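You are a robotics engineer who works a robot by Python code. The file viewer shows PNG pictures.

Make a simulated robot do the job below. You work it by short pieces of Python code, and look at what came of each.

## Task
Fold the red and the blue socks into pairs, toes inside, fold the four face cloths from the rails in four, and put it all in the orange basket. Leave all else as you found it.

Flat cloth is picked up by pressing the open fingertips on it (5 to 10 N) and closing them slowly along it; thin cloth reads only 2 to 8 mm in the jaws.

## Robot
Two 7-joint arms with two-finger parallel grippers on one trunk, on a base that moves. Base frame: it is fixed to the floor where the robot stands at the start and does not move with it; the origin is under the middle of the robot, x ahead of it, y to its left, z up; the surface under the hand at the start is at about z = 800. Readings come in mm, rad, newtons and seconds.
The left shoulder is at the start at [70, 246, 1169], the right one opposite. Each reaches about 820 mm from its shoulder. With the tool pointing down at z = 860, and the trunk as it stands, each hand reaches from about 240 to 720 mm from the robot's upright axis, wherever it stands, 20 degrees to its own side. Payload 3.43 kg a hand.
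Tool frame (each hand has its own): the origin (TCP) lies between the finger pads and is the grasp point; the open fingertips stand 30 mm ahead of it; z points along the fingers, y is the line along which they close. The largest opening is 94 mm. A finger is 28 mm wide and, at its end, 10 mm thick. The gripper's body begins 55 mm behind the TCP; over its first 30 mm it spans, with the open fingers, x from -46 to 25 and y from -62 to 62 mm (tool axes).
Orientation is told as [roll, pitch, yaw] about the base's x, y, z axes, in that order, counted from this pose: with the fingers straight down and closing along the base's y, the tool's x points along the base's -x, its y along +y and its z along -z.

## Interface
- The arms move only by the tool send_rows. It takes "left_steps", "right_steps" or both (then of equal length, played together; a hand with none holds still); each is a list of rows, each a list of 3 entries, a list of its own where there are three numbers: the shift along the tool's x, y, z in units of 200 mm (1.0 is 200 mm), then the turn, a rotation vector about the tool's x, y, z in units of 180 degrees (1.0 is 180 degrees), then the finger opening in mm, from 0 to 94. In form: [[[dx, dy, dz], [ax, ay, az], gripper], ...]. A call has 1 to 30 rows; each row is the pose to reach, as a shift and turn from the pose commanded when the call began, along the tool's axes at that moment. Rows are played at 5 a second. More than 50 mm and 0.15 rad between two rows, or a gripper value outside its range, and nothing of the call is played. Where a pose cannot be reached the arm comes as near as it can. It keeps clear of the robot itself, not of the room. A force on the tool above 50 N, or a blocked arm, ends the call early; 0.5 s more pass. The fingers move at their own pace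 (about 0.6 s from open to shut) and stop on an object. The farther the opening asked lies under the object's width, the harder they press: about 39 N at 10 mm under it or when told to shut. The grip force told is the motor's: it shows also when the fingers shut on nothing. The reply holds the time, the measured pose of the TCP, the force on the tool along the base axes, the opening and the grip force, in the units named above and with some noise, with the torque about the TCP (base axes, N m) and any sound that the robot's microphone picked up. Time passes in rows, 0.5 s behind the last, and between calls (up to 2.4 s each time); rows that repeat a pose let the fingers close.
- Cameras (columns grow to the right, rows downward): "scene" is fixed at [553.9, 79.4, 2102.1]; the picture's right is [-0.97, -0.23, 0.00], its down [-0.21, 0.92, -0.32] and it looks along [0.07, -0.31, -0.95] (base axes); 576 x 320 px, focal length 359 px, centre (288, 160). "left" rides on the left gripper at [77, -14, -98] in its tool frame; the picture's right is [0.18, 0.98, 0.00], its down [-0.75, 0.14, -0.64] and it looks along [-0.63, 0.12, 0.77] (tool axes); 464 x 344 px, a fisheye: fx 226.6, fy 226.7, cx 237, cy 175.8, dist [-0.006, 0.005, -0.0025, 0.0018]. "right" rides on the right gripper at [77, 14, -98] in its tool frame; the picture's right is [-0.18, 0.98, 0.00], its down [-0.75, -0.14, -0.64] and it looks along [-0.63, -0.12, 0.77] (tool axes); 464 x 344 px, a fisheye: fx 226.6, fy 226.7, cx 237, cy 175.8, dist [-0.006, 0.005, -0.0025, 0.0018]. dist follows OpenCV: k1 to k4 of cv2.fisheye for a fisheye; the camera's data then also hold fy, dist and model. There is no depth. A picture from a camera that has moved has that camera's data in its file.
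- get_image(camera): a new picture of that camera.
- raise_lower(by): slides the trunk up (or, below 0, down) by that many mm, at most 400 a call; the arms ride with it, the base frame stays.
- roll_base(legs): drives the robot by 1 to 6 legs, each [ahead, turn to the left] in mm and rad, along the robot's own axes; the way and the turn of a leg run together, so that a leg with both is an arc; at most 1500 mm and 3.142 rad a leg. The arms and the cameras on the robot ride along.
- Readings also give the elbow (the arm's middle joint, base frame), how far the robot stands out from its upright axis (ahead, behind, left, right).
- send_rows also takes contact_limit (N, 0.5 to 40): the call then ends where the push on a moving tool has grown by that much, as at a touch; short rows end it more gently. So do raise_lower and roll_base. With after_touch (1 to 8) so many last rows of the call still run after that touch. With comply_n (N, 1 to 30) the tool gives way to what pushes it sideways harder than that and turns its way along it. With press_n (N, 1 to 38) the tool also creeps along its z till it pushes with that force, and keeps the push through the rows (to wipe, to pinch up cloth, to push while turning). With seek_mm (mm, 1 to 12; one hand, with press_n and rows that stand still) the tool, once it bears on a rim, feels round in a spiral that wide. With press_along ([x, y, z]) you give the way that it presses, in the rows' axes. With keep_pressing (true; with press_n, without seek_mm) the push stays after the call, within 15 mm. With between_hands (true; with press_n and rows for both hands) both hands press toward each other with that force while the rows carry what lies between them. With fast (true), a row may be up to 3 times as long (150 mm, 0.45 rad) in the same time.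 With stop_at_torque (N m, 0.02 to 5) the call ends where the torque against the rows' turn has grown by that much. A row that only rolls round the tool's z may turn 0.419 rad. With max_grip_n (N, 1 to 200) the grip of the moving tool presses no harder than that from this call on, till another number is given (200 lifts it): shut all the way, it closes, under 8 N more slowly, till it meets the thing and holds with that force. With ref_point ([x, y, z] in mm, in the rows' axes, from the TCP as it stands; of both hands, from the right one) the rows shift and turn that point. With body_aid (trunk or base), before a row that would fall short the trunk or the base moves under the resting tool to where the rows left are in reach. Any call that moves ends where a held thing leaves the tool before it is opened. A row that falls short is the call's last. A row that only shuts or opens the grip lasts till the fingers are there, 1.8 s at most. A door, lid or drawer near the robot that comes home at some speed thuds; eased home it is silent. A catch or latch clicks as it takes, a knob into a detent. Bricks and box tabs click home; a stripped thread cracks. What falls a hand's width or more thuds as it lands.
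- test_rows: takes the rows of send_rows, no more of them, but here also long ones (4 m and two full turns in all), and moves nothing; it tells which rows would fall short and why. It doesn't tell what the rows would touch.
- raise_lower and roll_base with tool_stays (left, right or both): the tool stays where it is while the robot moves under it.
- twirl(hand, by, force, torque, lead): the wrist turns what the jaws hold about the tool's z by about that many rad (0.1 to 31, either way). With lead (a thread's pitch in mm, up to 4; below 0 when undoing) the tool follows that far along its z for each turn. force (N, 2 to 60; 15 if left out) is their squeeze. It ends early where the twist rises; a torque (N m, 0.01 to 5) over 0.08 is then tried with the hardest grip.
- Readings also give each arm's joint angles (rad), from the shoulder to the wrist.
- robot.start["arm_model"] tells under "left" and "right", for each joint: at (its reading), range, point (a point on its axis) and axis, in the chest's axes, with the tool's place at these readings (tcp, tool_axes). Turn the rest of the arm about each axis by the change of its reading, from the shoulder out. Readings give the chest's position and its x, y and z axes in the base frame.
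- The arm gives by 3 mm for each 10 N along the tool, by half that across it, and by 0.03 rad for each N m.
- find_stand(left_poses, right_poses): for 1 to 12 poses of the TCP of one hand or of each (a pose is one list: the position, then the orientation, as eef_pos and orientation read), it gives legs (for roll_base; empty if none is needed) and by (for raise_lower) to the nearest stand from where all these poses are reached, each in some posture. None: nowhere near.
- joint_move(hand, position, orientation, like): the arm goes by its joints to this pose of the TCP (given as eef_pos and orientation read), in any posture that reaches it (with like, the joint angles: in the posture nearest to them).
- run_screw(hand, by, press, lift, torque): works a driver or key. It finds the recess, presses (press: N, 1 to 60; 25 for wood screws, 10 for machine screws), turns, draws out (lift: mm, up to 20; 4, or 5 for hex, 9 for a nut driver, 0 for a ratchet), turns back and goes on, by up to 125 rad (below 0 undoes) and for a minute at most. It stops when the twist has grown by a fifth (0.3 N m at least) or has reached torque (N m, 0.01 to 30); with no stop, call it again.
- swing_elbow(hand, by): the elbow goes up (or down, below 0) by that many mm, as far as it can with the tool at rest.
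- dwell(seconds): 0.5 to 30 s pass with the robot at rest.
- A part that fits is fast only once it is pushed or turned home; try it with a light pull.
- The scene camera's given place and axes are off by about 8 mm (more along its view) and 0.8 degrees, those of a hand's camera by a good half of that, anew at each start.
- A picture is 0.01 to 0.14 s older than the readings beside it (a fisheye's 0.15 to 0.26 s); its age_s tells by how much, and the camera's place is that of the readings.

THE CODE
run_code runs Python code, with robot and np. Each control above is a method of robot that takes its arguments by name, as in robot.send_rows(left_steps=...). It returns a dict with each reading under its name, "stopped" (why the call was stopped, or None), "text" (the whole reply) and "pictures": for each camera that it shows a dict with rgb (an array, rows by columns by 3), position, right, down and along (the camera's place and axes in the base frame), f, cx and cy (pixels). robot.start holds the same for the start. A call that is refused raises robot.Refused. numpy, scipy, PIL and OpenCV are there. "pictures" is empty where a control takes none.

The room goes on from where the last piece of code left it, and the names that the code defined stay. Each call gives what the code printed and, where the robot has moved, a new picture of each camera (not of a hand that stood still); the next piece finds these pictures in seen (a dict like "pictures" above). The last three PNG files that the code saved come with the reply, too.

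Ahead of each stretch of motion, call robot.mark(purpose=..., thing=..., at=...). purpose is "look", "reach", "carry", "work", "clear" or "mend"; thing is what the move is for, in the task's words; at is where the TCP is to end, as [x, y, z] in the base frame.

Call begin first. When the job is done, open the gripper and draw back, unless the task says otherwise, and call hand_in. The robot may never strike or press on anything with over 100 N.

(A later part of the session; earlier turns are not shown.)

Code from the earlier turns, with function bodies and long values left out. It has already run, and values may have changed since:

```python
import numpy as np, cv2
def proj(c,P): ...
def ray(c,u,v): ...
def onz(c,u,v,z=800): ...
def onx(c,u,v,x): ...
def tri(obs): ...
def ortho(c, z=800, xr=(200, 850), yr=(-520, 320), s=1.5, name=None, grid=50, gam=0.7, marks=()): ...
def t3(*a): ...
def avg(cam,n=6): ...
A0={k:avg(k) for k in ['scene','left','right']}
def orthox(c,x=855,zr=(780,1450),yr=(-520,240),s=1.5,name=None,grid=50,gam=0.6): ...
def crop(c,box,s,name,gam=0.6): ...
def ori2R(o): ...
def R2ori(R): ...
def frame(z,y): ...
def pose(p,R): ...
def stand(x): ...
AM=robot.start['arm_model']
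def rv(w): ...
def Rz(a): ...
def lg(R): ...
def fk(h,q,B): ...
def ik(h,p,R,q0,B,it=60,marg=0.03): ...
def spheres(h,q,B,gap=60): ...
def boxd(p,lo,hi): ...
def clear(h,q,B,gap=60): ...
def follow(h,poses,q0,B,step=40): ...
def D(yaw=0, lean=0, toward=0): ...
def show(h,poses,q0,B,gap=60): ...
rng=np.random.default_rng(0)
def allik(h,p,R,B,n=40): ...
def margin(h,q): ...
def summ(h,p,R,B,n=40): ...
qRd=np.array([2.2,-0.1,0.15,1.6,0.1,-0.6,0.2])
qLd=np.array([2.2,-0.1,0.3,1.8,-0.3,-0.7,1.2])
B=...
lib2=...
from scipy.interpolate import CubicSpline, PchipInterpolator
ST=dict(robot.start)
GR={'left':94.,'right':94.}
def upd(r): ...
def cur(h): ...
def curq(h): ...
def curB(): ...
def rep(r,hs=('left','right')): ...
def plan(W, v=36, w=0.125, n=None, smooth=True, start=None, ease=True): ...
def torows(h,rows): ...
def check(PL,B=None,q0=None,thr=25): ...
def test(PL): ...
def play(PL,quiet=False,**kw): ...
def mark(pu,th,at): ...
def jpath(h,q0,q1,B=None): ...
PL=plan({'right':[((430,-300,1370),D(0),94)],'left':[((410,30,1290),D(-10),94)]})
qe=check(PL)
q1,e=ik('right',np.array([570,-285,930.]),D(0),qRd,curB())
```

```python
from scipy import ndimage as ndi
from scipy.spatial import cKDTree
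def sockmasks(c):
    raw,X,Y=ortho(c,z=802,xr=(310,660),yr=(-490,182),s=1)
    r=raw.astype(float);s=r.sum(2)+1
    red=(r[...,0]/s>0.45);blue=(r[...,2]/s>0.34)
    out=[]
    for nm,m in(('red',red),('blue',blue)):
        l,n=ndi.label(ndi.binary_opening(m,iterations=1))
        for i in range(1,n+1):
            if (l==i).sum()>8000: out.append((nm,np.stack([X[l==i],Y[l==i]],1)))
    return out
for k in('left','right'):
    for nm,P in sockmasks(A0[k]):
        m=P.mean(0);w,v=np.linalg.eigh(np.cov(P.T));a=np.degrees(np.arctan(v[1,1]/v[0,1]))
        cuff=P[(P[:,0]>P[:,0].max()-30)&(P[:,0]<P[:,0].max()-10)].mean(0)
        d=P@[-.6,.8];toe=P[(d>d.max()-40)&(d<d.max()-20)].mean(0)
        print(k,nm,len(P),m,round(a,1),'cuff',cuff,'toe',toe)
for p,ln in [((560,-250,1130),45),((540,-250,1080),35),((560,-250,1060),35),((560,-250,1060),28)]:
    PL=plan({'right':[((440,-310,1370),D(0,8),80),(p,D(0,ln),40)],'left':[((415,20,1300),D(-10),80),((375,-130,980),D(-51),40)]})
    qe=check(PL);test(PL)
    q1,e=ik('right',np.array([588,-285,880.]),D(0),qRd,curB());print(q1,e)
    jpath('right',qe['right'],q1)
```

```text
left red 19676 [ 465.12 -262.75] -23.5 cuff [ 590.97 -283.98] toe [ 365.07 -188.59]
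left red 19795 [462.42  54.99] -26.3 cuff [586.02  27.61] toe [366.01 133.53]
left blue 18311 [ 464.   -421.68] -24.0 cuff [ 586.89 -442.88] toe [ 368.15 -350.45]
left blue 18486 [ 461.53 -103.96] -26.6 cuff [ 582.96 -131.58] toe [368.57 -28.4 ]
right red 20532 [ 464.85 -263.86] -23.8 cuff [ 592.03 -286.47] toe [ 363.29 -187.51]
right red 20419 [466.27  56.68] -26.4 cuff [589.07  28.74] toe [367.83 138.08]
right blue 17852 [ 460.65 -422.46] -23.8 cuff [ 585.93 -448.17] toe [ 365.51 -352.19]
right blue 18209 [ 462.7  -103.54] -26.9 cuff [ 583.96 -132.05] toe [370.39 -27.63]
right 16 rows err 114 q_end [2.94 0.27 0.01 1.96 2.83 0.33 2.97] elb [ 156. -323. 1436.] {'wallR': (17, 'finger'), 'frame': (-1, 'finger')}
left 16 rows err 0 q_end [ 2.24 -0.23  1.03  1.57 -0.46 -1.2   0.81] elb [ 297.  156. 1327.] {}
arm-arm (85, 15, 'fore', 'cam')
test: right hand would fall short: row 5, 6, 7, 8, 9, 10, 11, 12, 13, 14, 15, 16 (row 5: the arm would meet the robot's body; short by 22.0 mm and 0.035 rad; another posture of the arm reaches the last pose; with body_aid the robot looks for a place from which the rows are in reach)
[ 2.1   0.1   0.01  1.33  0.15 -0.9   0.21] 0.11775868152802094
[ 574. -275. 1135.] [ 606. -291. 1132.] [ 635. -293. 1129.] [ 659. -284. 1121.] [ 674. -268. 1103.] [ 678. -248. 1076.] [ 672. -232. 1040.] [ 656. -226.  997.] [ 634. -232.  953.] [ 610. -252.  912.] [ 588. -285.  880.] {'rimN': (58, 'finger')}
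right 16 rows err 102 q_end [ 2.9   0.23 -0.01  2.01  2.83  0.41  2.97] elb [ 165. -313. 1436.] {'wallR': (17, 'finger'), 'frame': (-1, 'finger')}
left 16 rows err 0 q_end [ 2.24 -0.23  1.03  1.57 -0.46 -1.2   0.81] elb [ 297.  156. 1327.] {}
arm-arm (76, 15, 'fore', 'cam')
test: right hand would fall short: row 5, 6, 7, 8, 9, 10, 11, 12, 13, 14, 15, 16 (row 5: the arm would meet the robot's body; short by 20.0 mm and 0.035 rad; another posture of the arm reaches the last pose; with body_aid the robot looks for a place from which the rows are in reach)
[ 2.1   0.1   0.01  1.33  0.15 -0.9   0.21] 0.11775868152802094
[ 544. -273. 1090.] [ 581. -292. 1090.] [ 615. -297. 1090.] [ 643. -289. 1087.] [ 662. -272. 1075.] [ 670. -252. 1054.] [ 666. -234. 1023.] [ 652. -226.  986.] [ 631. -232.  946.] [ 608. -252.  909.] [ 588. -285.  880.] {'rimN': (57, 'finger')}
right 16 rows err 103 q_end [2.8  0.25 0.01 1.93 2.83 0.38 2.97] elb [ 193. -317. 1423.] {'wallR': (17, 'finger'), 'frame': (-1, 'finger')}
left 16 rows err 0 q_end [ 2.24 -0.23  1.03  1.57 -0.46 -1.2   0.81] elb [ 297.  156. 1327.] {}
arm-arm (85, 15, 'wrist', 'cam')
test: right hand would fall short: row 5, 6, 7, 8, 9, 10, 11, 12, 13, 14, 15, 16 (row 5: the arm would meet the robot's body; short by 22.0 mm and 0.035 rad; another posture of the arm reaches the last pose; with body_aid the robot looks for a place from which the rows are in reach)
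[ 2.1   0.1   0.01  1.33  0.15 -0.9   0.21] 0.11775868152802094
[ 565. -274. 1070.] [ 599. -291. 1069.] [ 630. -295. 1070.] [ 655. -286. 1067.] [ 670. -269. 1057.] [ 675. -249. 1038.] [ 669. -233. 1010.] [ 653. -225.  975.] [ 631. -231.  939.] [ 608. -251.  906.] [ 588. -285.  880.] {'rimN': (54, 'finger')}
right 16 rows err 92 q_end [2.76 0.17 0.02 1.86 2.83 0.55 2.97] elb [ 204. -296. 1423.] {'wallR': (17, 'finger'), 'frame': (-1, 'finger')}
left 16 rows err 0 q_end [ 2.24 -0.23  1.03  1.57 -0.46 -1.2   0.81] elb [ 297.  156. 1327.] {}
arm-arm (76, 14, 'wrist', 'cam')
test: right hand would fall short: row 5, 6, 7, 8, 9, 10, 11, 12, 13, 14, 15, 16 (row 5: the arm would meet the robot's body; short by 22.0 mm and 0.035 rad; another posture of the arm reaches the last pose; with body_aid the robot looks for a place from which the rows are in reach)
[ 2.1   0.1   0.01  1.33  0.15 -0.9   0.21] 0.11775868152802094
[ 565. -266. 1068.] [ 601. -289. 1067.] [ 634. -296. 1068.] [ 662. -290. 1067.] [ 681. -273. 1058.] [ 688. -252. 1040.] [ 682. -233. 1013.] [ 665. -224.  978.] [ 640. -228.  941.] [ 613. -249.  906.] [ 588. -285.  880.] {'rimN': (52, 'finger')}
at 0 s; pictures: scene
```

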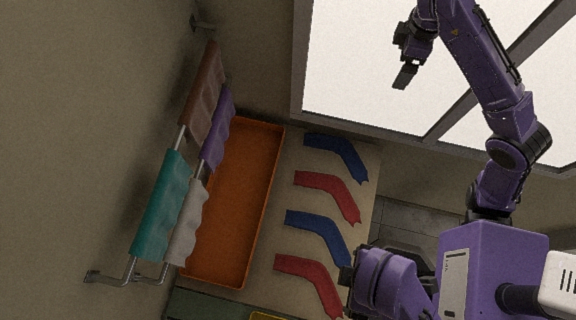

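```python
for w1,p,ln,yaw in [((500,-360,1360),(620,-290,1100),30,0),((500,-360,1360),(620,-290,1050),25,0),((520,-360,1360),(600,-290,1000),15,20),((520,-360,1360),(620,-290,1080),30,20),((520,-360,1360),(620,-270,1080),30,-20)]:
    PL=plan({'right':[(w1,D(0,6),80),(p,D(yaw,ln),40)]})
    qe=check(PL);test(PL)
    q1,e=ik('right',np.array([590,-285,880.]),D(0),qRd,curB())
    jpath('right',qe['right'],q1)
```

```text
right 14 rows err 9 q_end [ 2.68  0.16 -0.    1.64  2.83  0.61  2.97] elb [ 224. -292. 1411.] {'wallR': (11, 'body'), 'frame': (-7, 'body')}
arm-arm (229, 4, 'cam', 'upper')
test: every row is in reach
[ 621. -293. 1101.] [ 650. -316. 1098.] [ 678. -322. 1097.] [ 701. -314. 1093.] [ 716. -294. 1082.] [ 719. -269. 1059.] [ 709. -246. 1027.] [ 687. -232.  987.] [ 656. -233.  946.] [ 622. -251.  908.] [ 590. -285.  880.] {'rimN': (48, 'finger')}
right 15 rows err 7 q_end [2.56 0.16 0.   1.6  2.83 0.62 2.97] elb [ 251. -291. 1392.] {'wallR': (11, 'body'), 'frame': (-7, 'body')}
arm-arm (227, 5, 'cam', 'upper')
test: every row is in reach
[ 621. -292. 1051.] [ 649. -315. 1050.] [ 677. -322. 1053.] [ 701. -314. 1053.] [ 715. -294. 1046.] [ 718. -269. 1030.] [ 707. -245. 1003.] [ 685. -232.  970.] [ 654. -233.  935.] [ 620. -251.  903.] [ 590. -285.  880.] {'rimN': (44, 'finger')}
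right 17 rows err 0 q_end [ 2.46  0.13 -0.01  1.58  2.83  0.72  2.6 ] elb [ 274. -284. 1373.] {'wallR': (10, 'body'), 'frame': (-8, 'body')}
arm-arm (221, 6, 'body', 'fore')
test: every row is in reach
[ 600. -290. 1000.] [ 631. -318. 1001.] [ 663. -328. 1007.] [ 691. -322. 1012.] [ 709. -302. 1012.] [ 715. -275. 1002.] [ 706. -250.  982.] [ 685. -234.  955.] [ 654. -234.  925.] [ 621. -251.  898.] [ 590. -285.  880.] {'rimN': (41, 'finger')}
right 15 rows err 0 q_end [ 2.65  0.15 -0.    1.67  2.83  0.53  2.69] elb [ 231. -290. 1407.] {'wallR': (10, 'body'), 'frame': (-8, 'body')}
arm-arm (226, 6, 'body', 'fore')
test: every row is in reach
[ 620. -290. 1080.] [ 648. -309. 1078.] [ 675. -313. 1079.] [ 697. -303. 1075.] [ 710. -283. 1064.] [ 712. -259. 1044.] [ 701. -238. 1014.] [ 679. -228.  978.] [ 650. -231.  940.] [ 619. -251.  905.] [ 590. -285.  880.] {'rimN': (48, 'finger')}
right 15 rows err 110 q_end [2.57 0.28 0.04 1.47 2.83 0.82 2.97] elb [ 245. -324. 1388.] {'wallR': (10, 'body'), 'frame': (-8, 'body')}
arm-arm (226, 5, 'cam', 'upper')
test: right hand would fall short: row 12, 13, 14, 15 (row 12: joint 5, 7 at its end (1 is at the shoulder); short by 18.0 mm and 0.035 rad; another posture of the arm reaches the last pose; with body_aid the robot looks for a place from which the rows are in reach)
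[ 634. -305. 1094.] [ 659. -339. 1084.] [ 687. -357. 1084.] [ 713. -354. 1085.] [ 732. -334. 1079.] [ 738. -304. 1061.] [ 730. -273. 1031.] [ 706. -249.  991.] [ 671. -242.  948.] [ 630. -254.  908.] [ 590. -285.  880.] {'wallR': (50, 'cam'), 'frame': (32, 'cam'), 'rimN': (46, 'finger')}
at 0 s; pictures: scene
```

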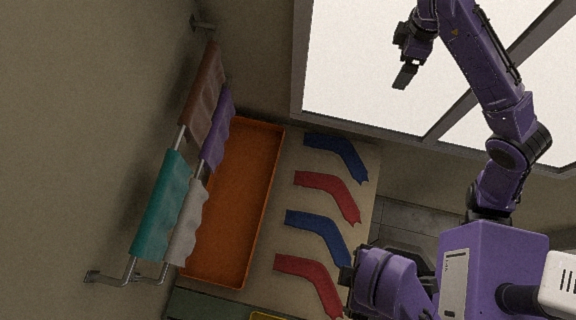

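```python
PL=plan({'right':[((510,-355,1360),D(0,6),80),((620,-290,1080),D(20,30),38)],'left':[((415,10,1290),D(-12),80),((368,-150,950),D(-51),36)]})
qe=check(PL);t=test(PL)
if 'every' in t:
    mark('reach','red sock',(368,-150,950));play(PL)
```

```text
right 17 rows err 0 q_end [ 2.65  0.15 -0.    1.67  2.83  0.53  2.69] elb [ 231. -290. 1407.] {'wallR': (11, 'body'), 'frame': (-7, 'body')}
left 17 rows err 0 q_end [ 2.19 -0.32  1.    1.51 -0.48 -1.15  0.82] elb [ 297.  131. 1310.] {}
arm-arm (116, 16, 'fore', 'fore')
test: every row is in reach
t 4.0 stopped None B [  -0.    -0.     0.  1168.1]
  right [619.6, -289.4, 1079.9] [-0.194, -0.489, 0.396] F [-1.5, -1.5, 0.7] gap 39.1 gf 0.1 q [2.649, 0.244, 0.072, 1.674, 2.581, 0.557, 2.859] elb [229.0, -314.0, 1402.0]
  left [367.8, -149.6, 949.8] [-0.002, 0.002, -0.885] F [-0.2, 0.4, 0.9] gap 36.9 gf 0.0 q [2.168, -0.309, 1.014, 1.508, -0.499, -1.164, 0.843] elb [300.0, 134.0, 1306.0]
  > left joints allow a turn about the tool's z of: [4.538, 0.0]
  > right joints allow a turn about the tool's z of: [0.349, -6.109]
at 4 s; pictures: scene, right, left
```

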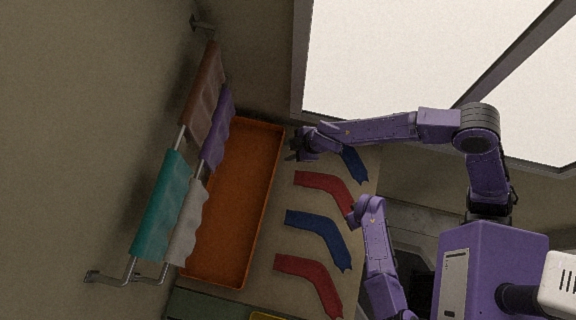

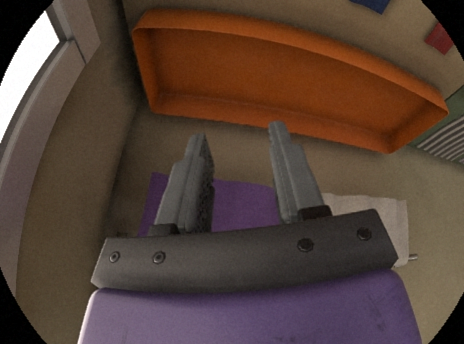

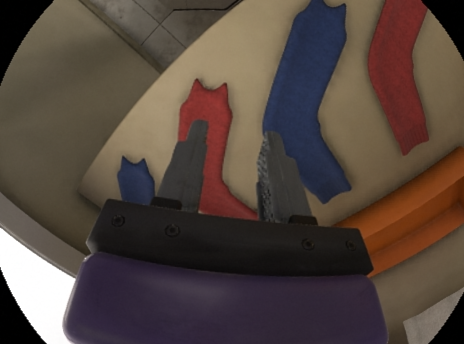

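```python
A1={k:avg(k,4) for k in ('left','right')}
q1,e=ik('right',np.array([588,-285,880.]),D(3),qRd,curB());jpath('right',curq('right'),q1)
mark('reach','red sock',(588,-285,880))
r=rep(robot.joint_move(hand='right',position=[588,-285,880],orientation=R2ori(D(3)).tolist(),like=q1.tolist()))
A2={k:avg(k,4) for k in ('right','scene')}
ortho(A1['left'],z=802,name='a.png');ortho(A2['right'],z=802,name='b.png');crop(A1['right'],(100,130,464,300),4,'c.png')
```

```text
[ 619. -289. 1080.] [ 650. -306. 1080.] [ 677. -308. 1080.] [ 697. -298. 1076.] [ 708. -279. 1064.] [ 708. -257. 1043.] [ 697. -238. 1012.] [ 676. -229.  976.] [ 647. -233.  939.] [ 616. -252.  905.] [ 588. -285.  880.] {'rimN': (54, 'finger')}
t 7.7 stopped None B [   0.2   -0.2    0.  1169.1]
  left [367.9, -149.8, 949.6] [-0.002, 0.002, -0.894] F [-0.4, 0.2, 0.8] gap 36.9 gf 0.0 q [2.166, -0.311, 1.012, 1.508, -0.501, -1.162, 0.834] elb [301.0, 134.0, 1306.0]
  right [588.3, -285.1, 880.1] [0.0, -0.002, 0.058] F [-0.2, 0.2, -0.2] gap 39.1 gf 0.1 q [2.101, 0.11, 0.014, 1.33, 0.138, -0.897, 0.162] elb [333.0, -278.0, 1289.0]
at 8 s; pictures: scene, right, a.png, b.png, c.png
```

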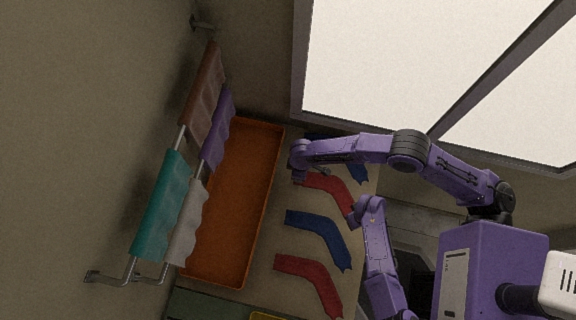

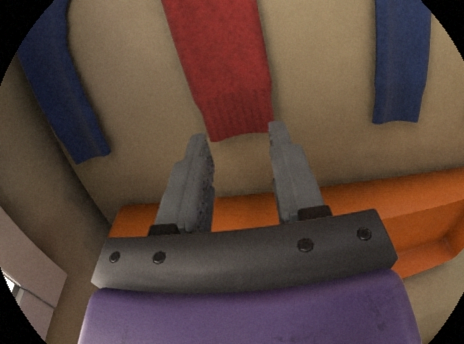

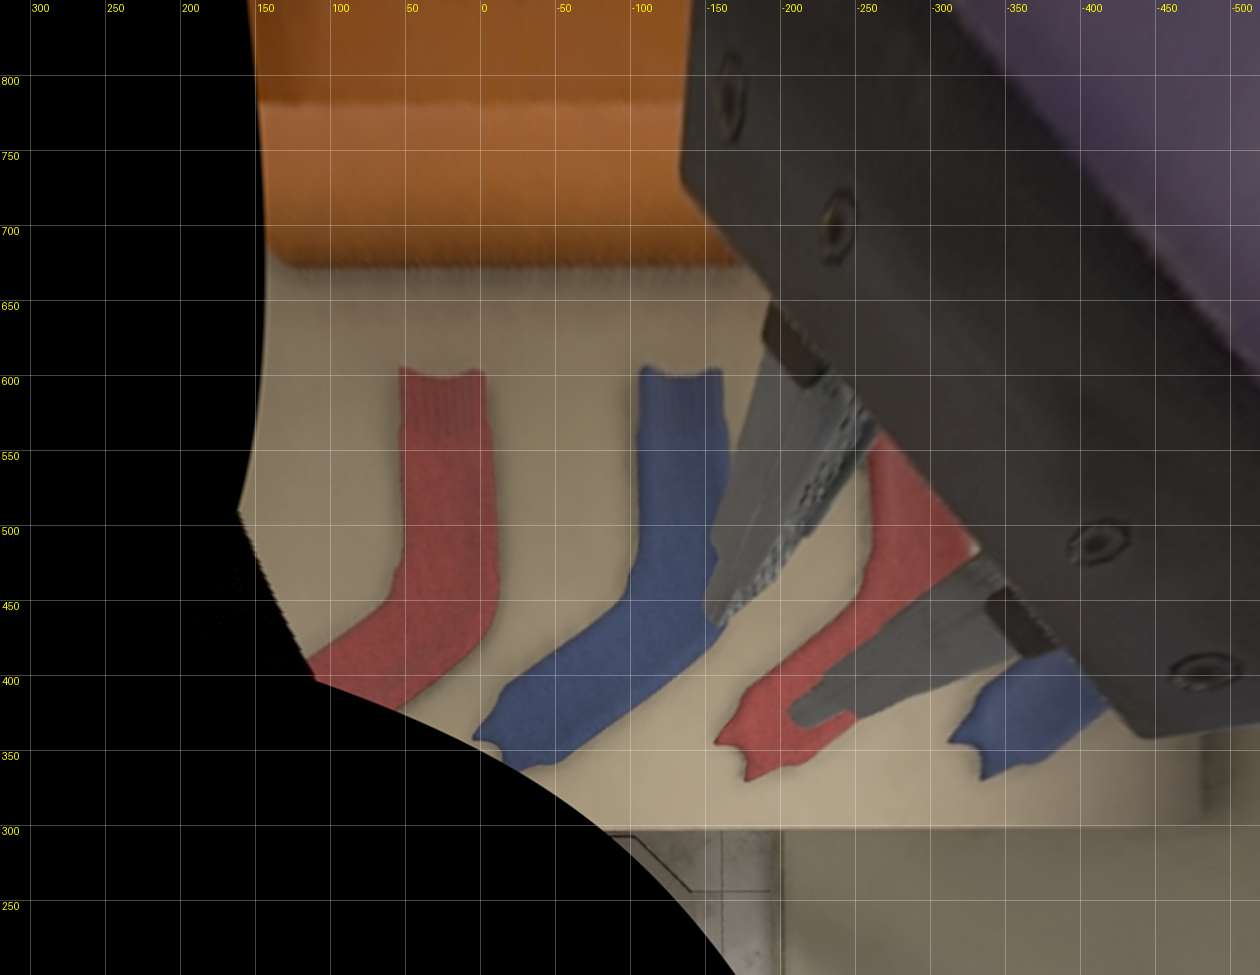

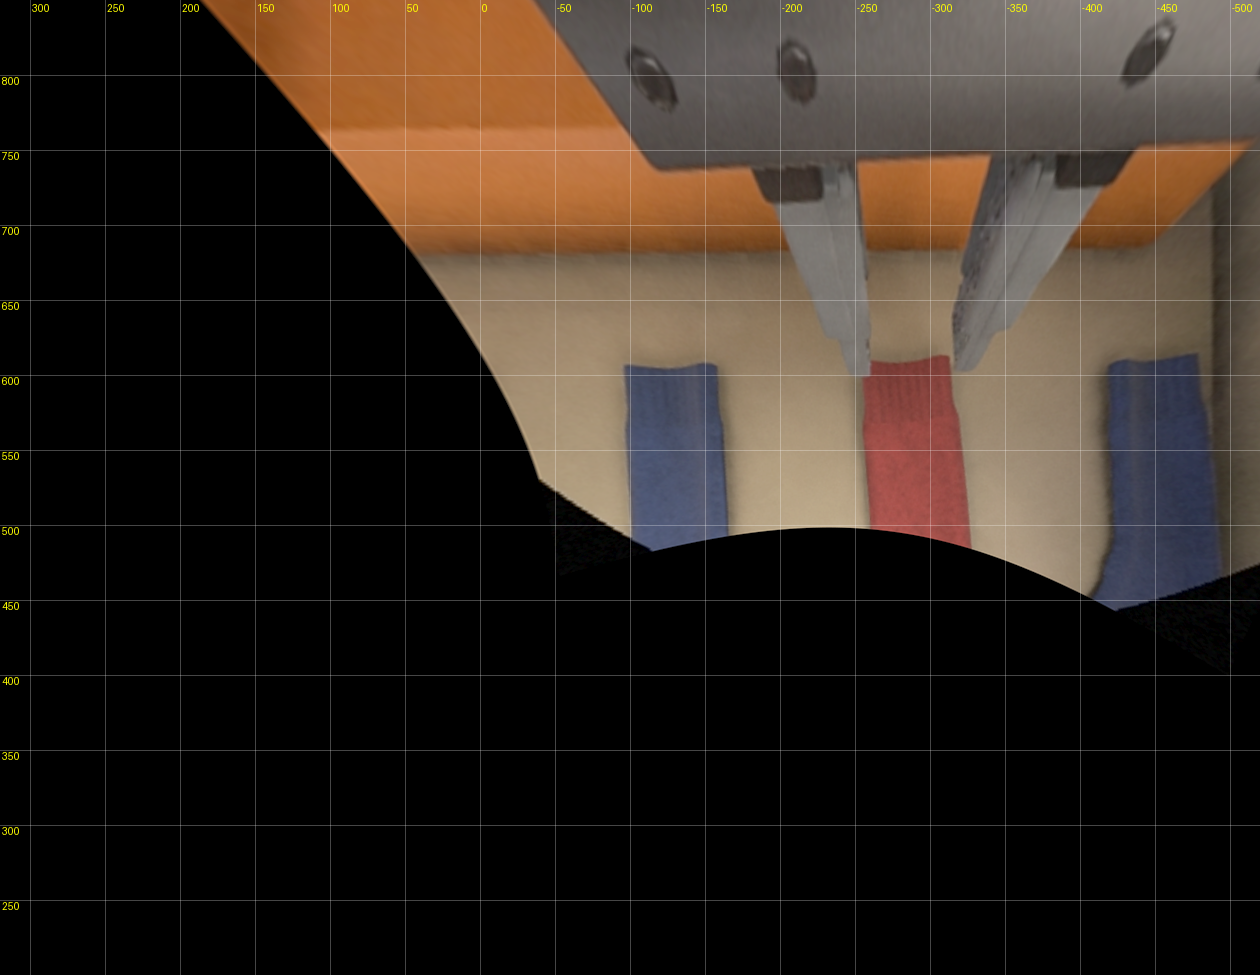

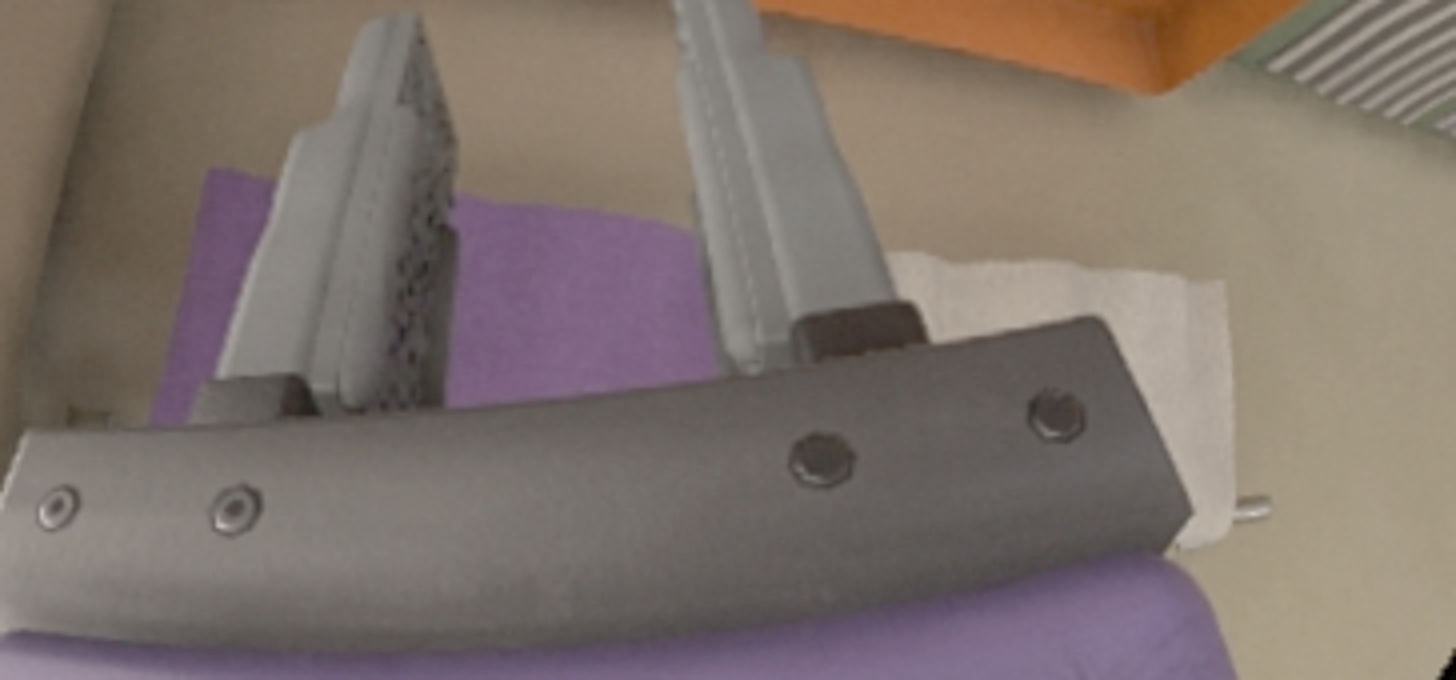

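```python
def hold(hs,gs):
    return {h:[(cur(h)[0],cur(h)[1],g if g is not None else GR[h]) for g in gs] for h in hs}
PL=plan({'right':[((589,-285,860),D(3),38),((589,-285,845),D(3),38)],'left':[((364,-184,880),D(-51),36),((364,-188,845),D(-51),36)]})
mark('reach','red sock',(364,-188,832));play(PL,quiet=True)
r=play(hold(['left','right'],[None]*8),press_n=7)
if not r['stopped'] and all(ST[h+'_contact_force'][2]>4 for h in GR):
    r=play(hold(['left','right'],[31,25,19,13,6,0,0]),press_n=7)
```

```text
t 11.7 stopped None B [  -0.9    0.     0.  1167.4]
  left [363.8, -187.5, 833.8] [0.0, 0.002, -0.885] F [-0.4, 0.1, 0.7] gap 33.8 gf 0.1 q [1.662, -0.403, 1.04, 1.234, -0.923, -1.264, 1.004] elb [327.0, 109.0, 1176.0]
  right [588.9, -285.0, 832.6] [-0.002, -0.004, 0.045] F [-1.1, -1.6, 7.7] gap 37.8 gf 0.0 q [1.976, 0.106, 0.017, 1.255, 0.129, -0.836, 0.15] elb [346.0, -276.0, 1254.0]
  > left joints allow a turn about the tool's z of: [4.189, -1.92]
  > right joints allow a turn about the tool's z of: [3.316, -3.84]
at 12 s; pictures: scene, right, left
```

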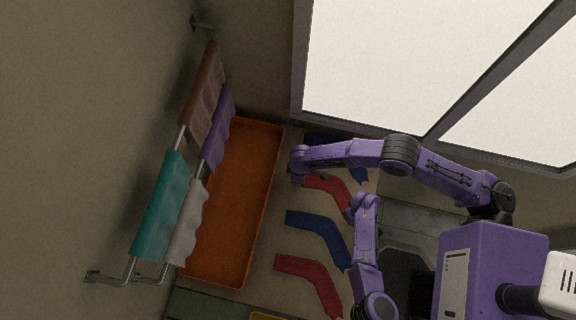

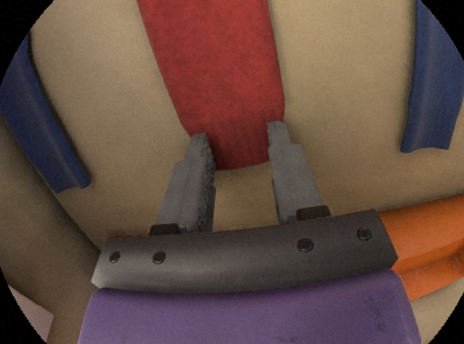

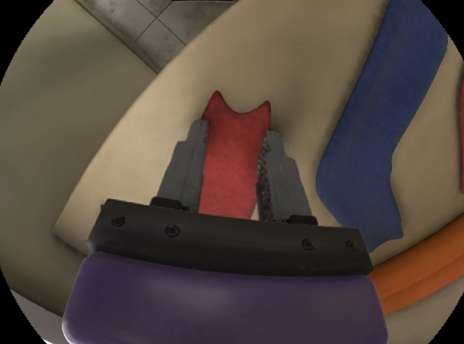

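```python
r=play(hold(['right'],[32,26,20,13,6,0,0]),press_n=7)
r=play(hold(['left'],[None,None,None,None,30,24,18,12,6,0,0]),press_n=7)
```

```text
t 14.4 stopped None B [  -0.9    0.4    0.  1167.4]
  right [588.9, -284.7, 832.7] [-0.003, -0.002, 0.045] F [0.4, -0.1, 7.8] gap 3.7 gf 38.3 q [1.976, 0.103, 0.017, 1.255, 0.129, -0.838, 0.152] elb [346.0, -276.0, 1254.0]
  > right joints allow a turn about the tool's z of: [3.316, -3.84]
t 18.0 stopped None B [  -1.1    0.6    0.  1167.4]
  left [363.6, -187.6, 832.0] [0.005, -0.005, -0.883] F [0.4, 0.6, 7.5] gap 3.4 gf 39.2 q [1.665, -0.41, 1.03, 1.234, -0.929, -1.251, 1.009] elb [326.0, 108.1, 1176.0]
  > left joints allow a turn about the tool's z of: [4.189, -1.92]
at 18 s; pictures: scene, right, left
```

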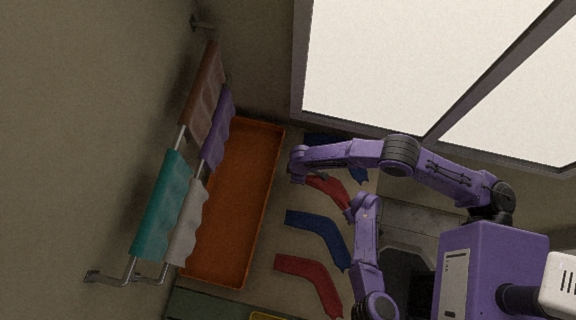

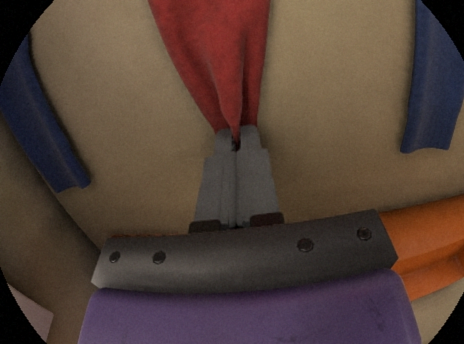

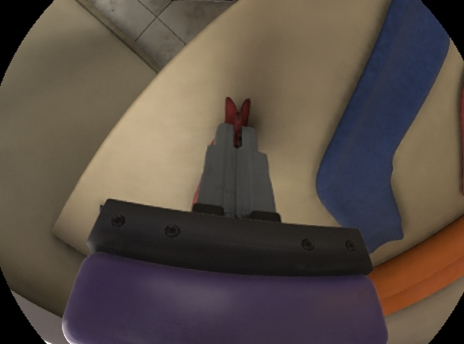

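```python
oR=np.array([589,-285,832.]);oL=np.array([364,-188,832.]);tR=np.array([586,28,832.]);tL=np.array([365.5,135,832.])
def W2(f,dz,dx=0):
    return (oL+(tL-oL)*f+[dx,0,dz],D(-51-3*f),0),(oR+(tR-oR)*f+[dx,0,dz],D(3-3*f),0)
ws=[W2(.03,50),W2(.2,115),W2(.6,120),W2(.9,95,-12)]
PL=plan({'left':[w[0] for w in ws],'right':[w[1] for w in ws]},v=30)
check(PL);t=test(PL)
test(plan({'left':[w[0] for w in ws]+[W2(1,5)[0]],'right':[w[1] for w in ws]+[W2(1,5)[1]]}))
if 'every' in t:
    mark('carry','red sock',tL);play(PL)
crop(avg('scene'),(220,170,400,320),6,'a.png')
```

```text
left 14 rows err 0 q_end [ 1.97  0.67  1.04  2.26 -1.11 -1.38  0.94] elb [ 298.  407. 1247.] {}
right 14 rows err 0 q_end [ 2.11 -0.37  0.25  1.1   0.27 -1.14  0.77] elb [ 312. -134. 1281.] {}
arm-arm (64, 4, 'fore', 'fore')
test: every row is in reach
test: every row is in reach
t 21.3 stopped None B [   0.2   -0.     0.  1168.7]
  left [355.4, 102.5, 924.7] [-0.002, 0.005, -0.939] F [0.0, -0.4, 0.3] gap 3.4 gf 39.2 q [2.007, 0.644, 0.988, 2.251, -1.103, -1.325, 0.916] elb [300.0, 400.0, 1258.0]
  right [574.0, -3.4, 923.5] [0.005, 0.003, 0.009] F [0.0, -0.1, -0.3] gap 3.7 gf 38.4 q [2.061, -0.243, 0.44, 1.11, -0.014, -1.152, 0.911] elb [328.0, -165.0, 1276.0]
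  > left joints allow a turn about the tool's z of: [4.189, -3.491]
  > right joints allow a turn about the tool's z of: [0.873, -4.538]
at 22 s; pictures: scene, right, left, a.png
```

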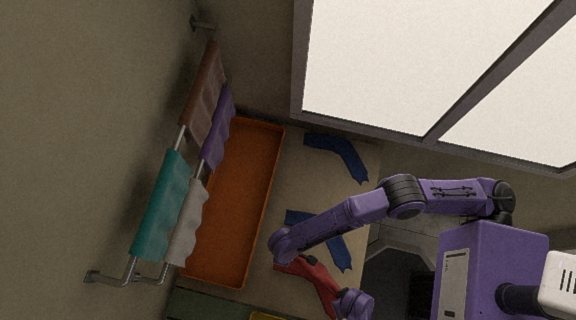

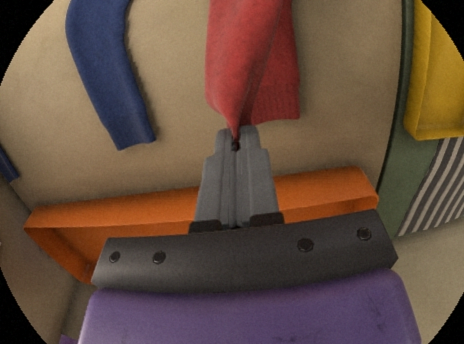

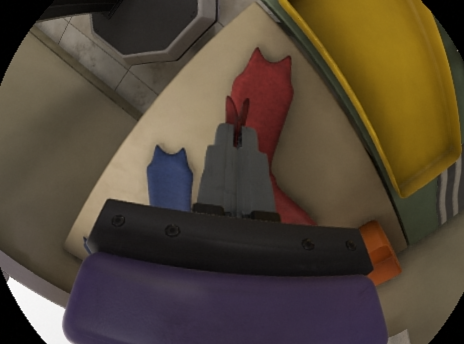

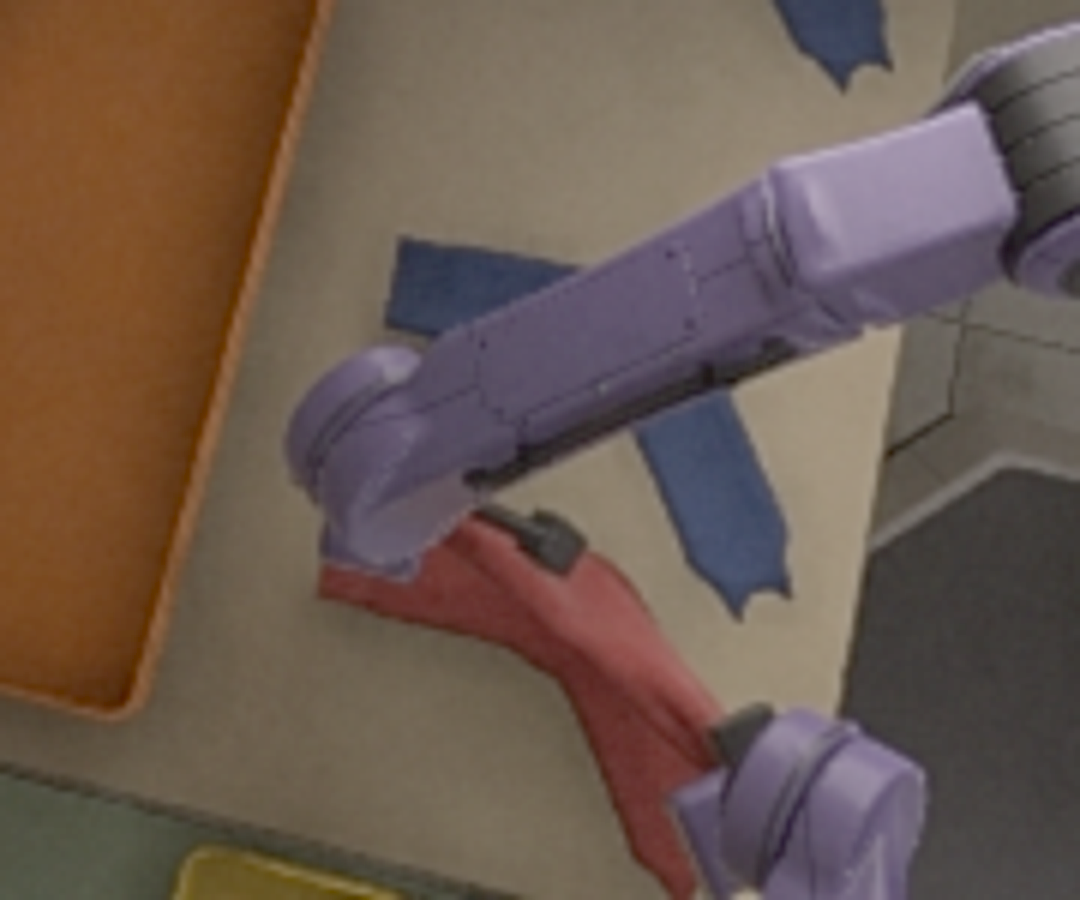

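```python
ws=[W2(.95,50,-6),W2(1,7)]
PL=plan({'left':[w[0] for w in ws],'right':[w[1] for w in ws]},v=16)
mark('carry','red sock',tL);play(PL)
c=avg('scene');ortho(c,z=808,name='a.png',xr=(280,680),yr=(-200,200),s=2.5)
```

```text
t 24.1 stopped None B [   0.1   -0.     0.  1168.8]
  left [365.7, 134.7, 839.1] [0.0, -0.003, -0.944] F [-0.1, 0.0, 1.2] gap 3.4 gf 38.9 q [1.827, 0.682, 0.86, 2.175, -1.4, -1.185, 0.845] elb [306.0, 411.0, 1211.0]
  right [585.8, 27.2, 839.7] [-0.003, 0.004, 0.002] F [0.4, -0.3, 0.0] gap 3.7 gf 38.6 q [1.721, -0.316, 0.469, 0.768, -0.169, -1.201, 0.99] elb [342.0, -144.0, 1183.0]
  > left joints allow a turn about the tool's z of: [3.84, -3.665]
  > right joints allow a turn about the tool's z of: [1.222, -4.189]
at 24 s; pictures: scene, right, left, a.png
```

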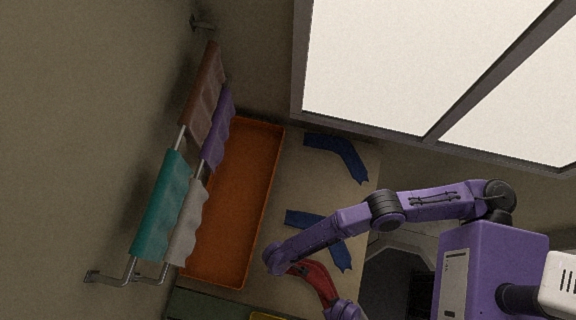

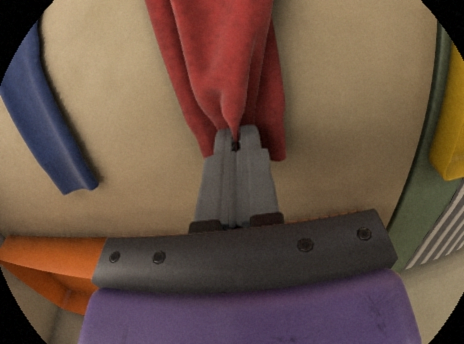

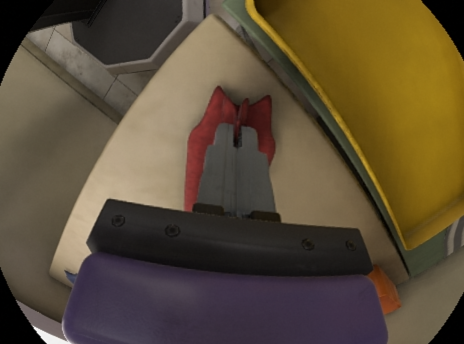

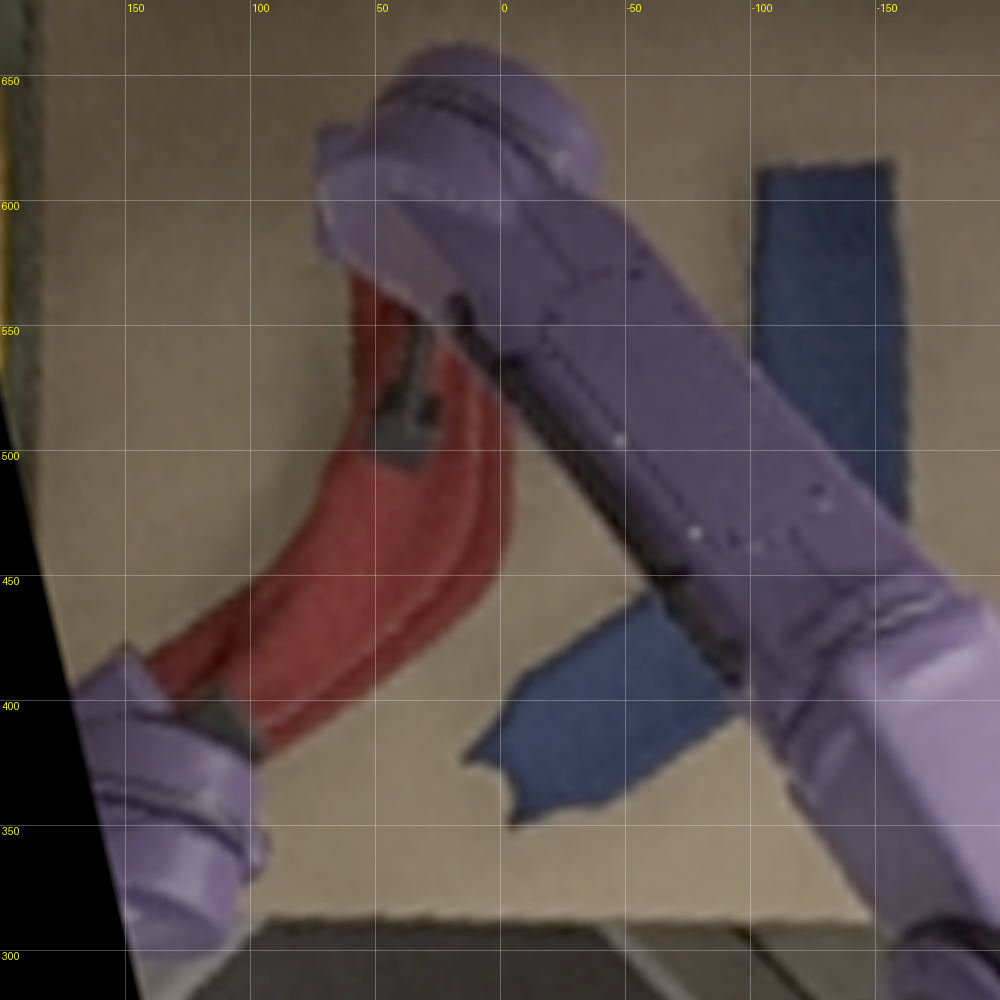

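```python
pl,Rl=cur('left');pr,Rr=cur('right')
P1=hold(['left','right'],[10,20,30,38])
st={h:P1[h][-1] for h in P1}
P2=plan({'left':[(pl+[0,0,35],Rl,40),((368,130,905),D(-10),44),((370,125,900),D(36,5,-54),44)],'right':[(pr+[0,0,35],Rr,40),((560,-90,950),D(-10),40),((540,-240,980),D(-30),40)]},start=st)
PL={h:P1[h]+P2[h] for h in P1}
check(PL);t=test(PL)
if 'every' in t:
    mark('clear','red sock',(370,125,900));play(PL)
def views(cams=('scene','left','right'),z=806,xr=(280,680),yr=(-200,200),s=2.5,marks=()):
    V={}
    for k,n in zip(cams,'abc'):
        V[k]=avg(k,4);ortho(V[k],z=z,name=n+'.png',xr=xr,yr=yr,s=s,marks=marks)
    return V
V=views()
```

```text
left 20 rows err 0 q_end [ 2.13  0.65  0.76  2.27 -1.26 -1.03  2.35] elb [ 287.  406. 1279.] {}
right 20 rows err 0 q_end [ 2.43  0.25  0.23  1.64 -0.17 -1.02  1.11] elb [ 276. -311. 1364.] {}
arm-arm (85, 4, 'body', 'cam')
test: every row is in reach
t 43.3 stopped None B [   0.3    0.3    0.  1168.6]
  left [370.3, 125.2, 899.9] [-0.084, 0.002, 0.628] F [0.1, 0.7, -0.4] gap 44.3 gf 0.0 q [2.126, 0.653, 0.763, 2.267, -1.253, -1.04, 2.344] elb [287.0, 406.0, 1278.0]
  right [538.6, -239.7, 979.7] [0.004, -0.002, -0.529] F [0.4, -0.1, -0.4] gap 41.2 gf 0.1 q [2.438, 0.257, 0.229, 1.651, -0.182, -1.014, 1.117] elb [274.0, -313.0, 1365.0]
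  > left joints allow a turn about the tool's z of: [5.411, -2.443]
  > right joints allow a turn about the tool's z of: [2.443, -4.887]
at 43 s; pictures: scene, right, left, a.png, b.png, c.png
```

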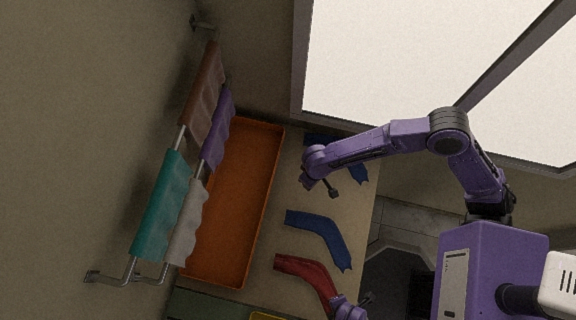

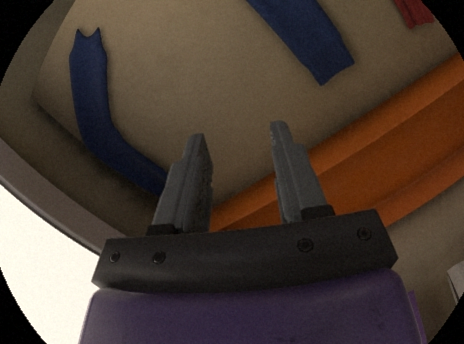

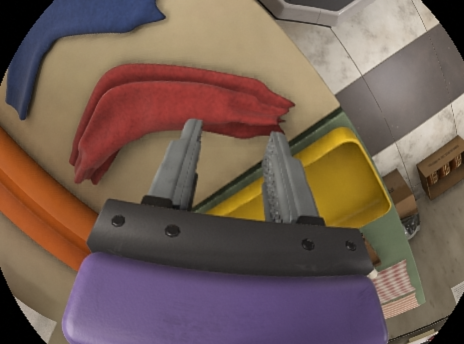

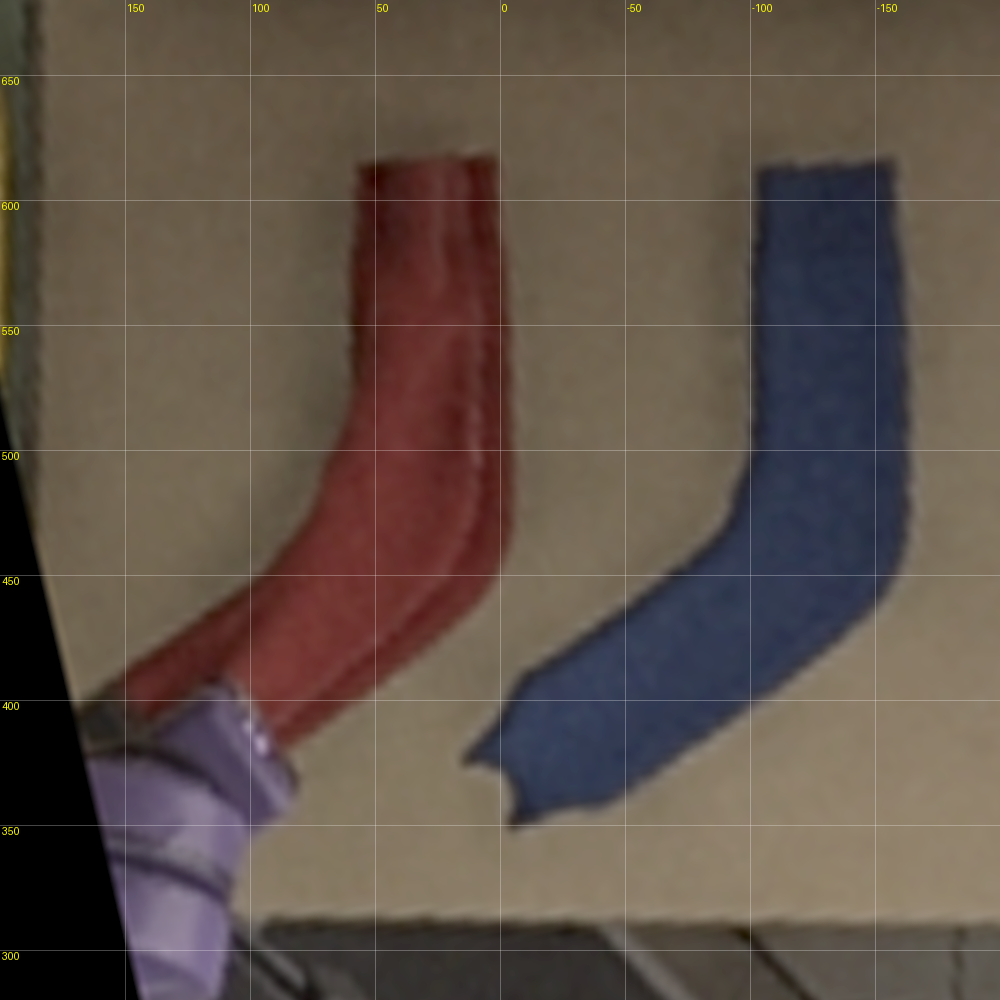

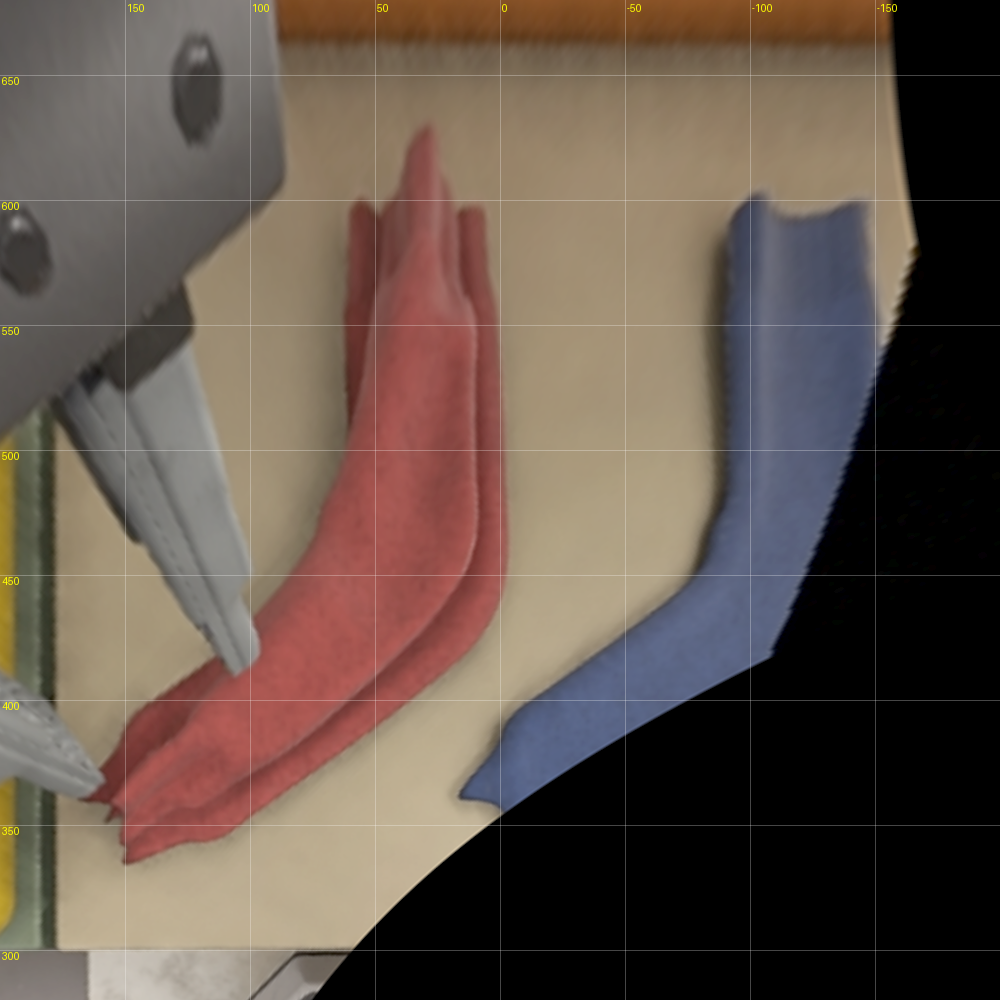

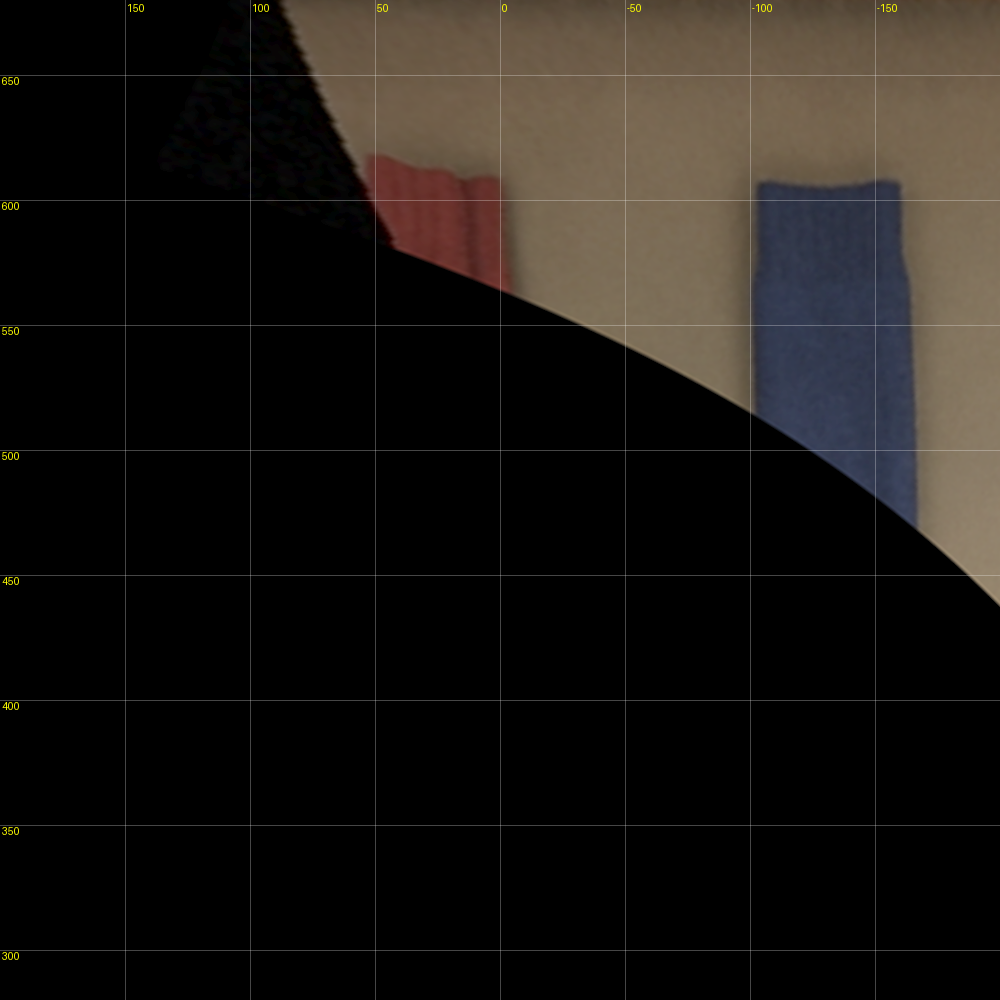

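```python
def tip(p,R,g=None): return (np.array(p,float)-30*R[:,2],R,g)
def tipnow(h): p,R=cur(h);return p+30*R[:,2]
def pinch(h,wait=6,f=7,step=6):
    g=GR[h];n=int(np.ceil(g/step));gs=[None]*wait+list(np.linspace(g,0,n+1)[1:])+[0]
    r=play(hold([h],gs),press_n=f);print('tip',tipnow(h));return r
R=D(36,5,-54)
PL=plan({'left':[tip((366,129,816),R,44)]})
mark('reach','red socks',(365,131,835));play(PL,quiet=True)
r=pinch('left')
```

```text
t 54.2 stopped None B [  -0.6   -0.1    0.  1170.1]
  left [365.1, 129.8, 834.7] [-0.096, -0.005, 0.632] F [-1.2, 1.2, 7.3] gap 6.5 gf 5.1 q [1.96, 0.597, 0.691, 2.21, -1.529, -0.918, 2.44] elb [310.0, 394.0, 1244.0]
  > left joints allow a turn about the tool's z of: [5.411, -0.524]
tip [366.92 127.57 804.84]
at 54 s; pictures: scene, left
```

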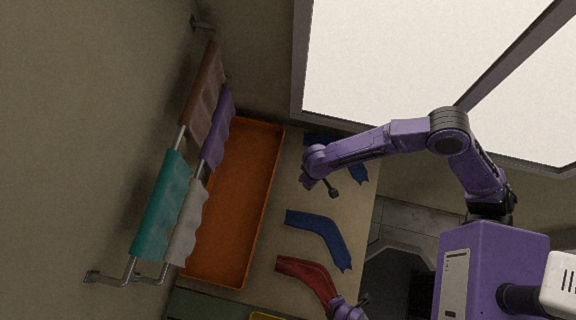

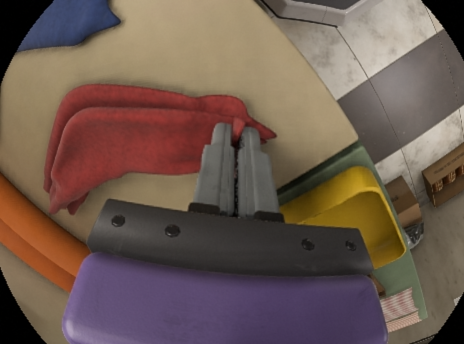

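```python
crop(seen['left'],(130,60,330,200),6,'a.png')
t0=tipnow('left')
PL=plan({'left':[tip(t0+[2,-2,15],D(36,5,-54),0),tip((392,102,868),D(40),0)]},v=18)
mark('work','red socks',(475,45,850));play(PL)
```

```text
t 55.9 stopped None B [   0.3   -0.1    0.  1168.8]
  left [392.5, 101.5, 895.9] [0.009, 0.005, 0.696] F [-0.1, -0.3, -0.1] gap 6.2 gf 4.1 q [2.077, 0.485, 0.812, 2.098, -1.073, -1.101, 2.363] elb [313.0, 362.0, 1280.0]
  > left joints allow a turn about the tool's z of: [5.585, -1.745]
at 56 s; pictures: scene, left, a.png
```

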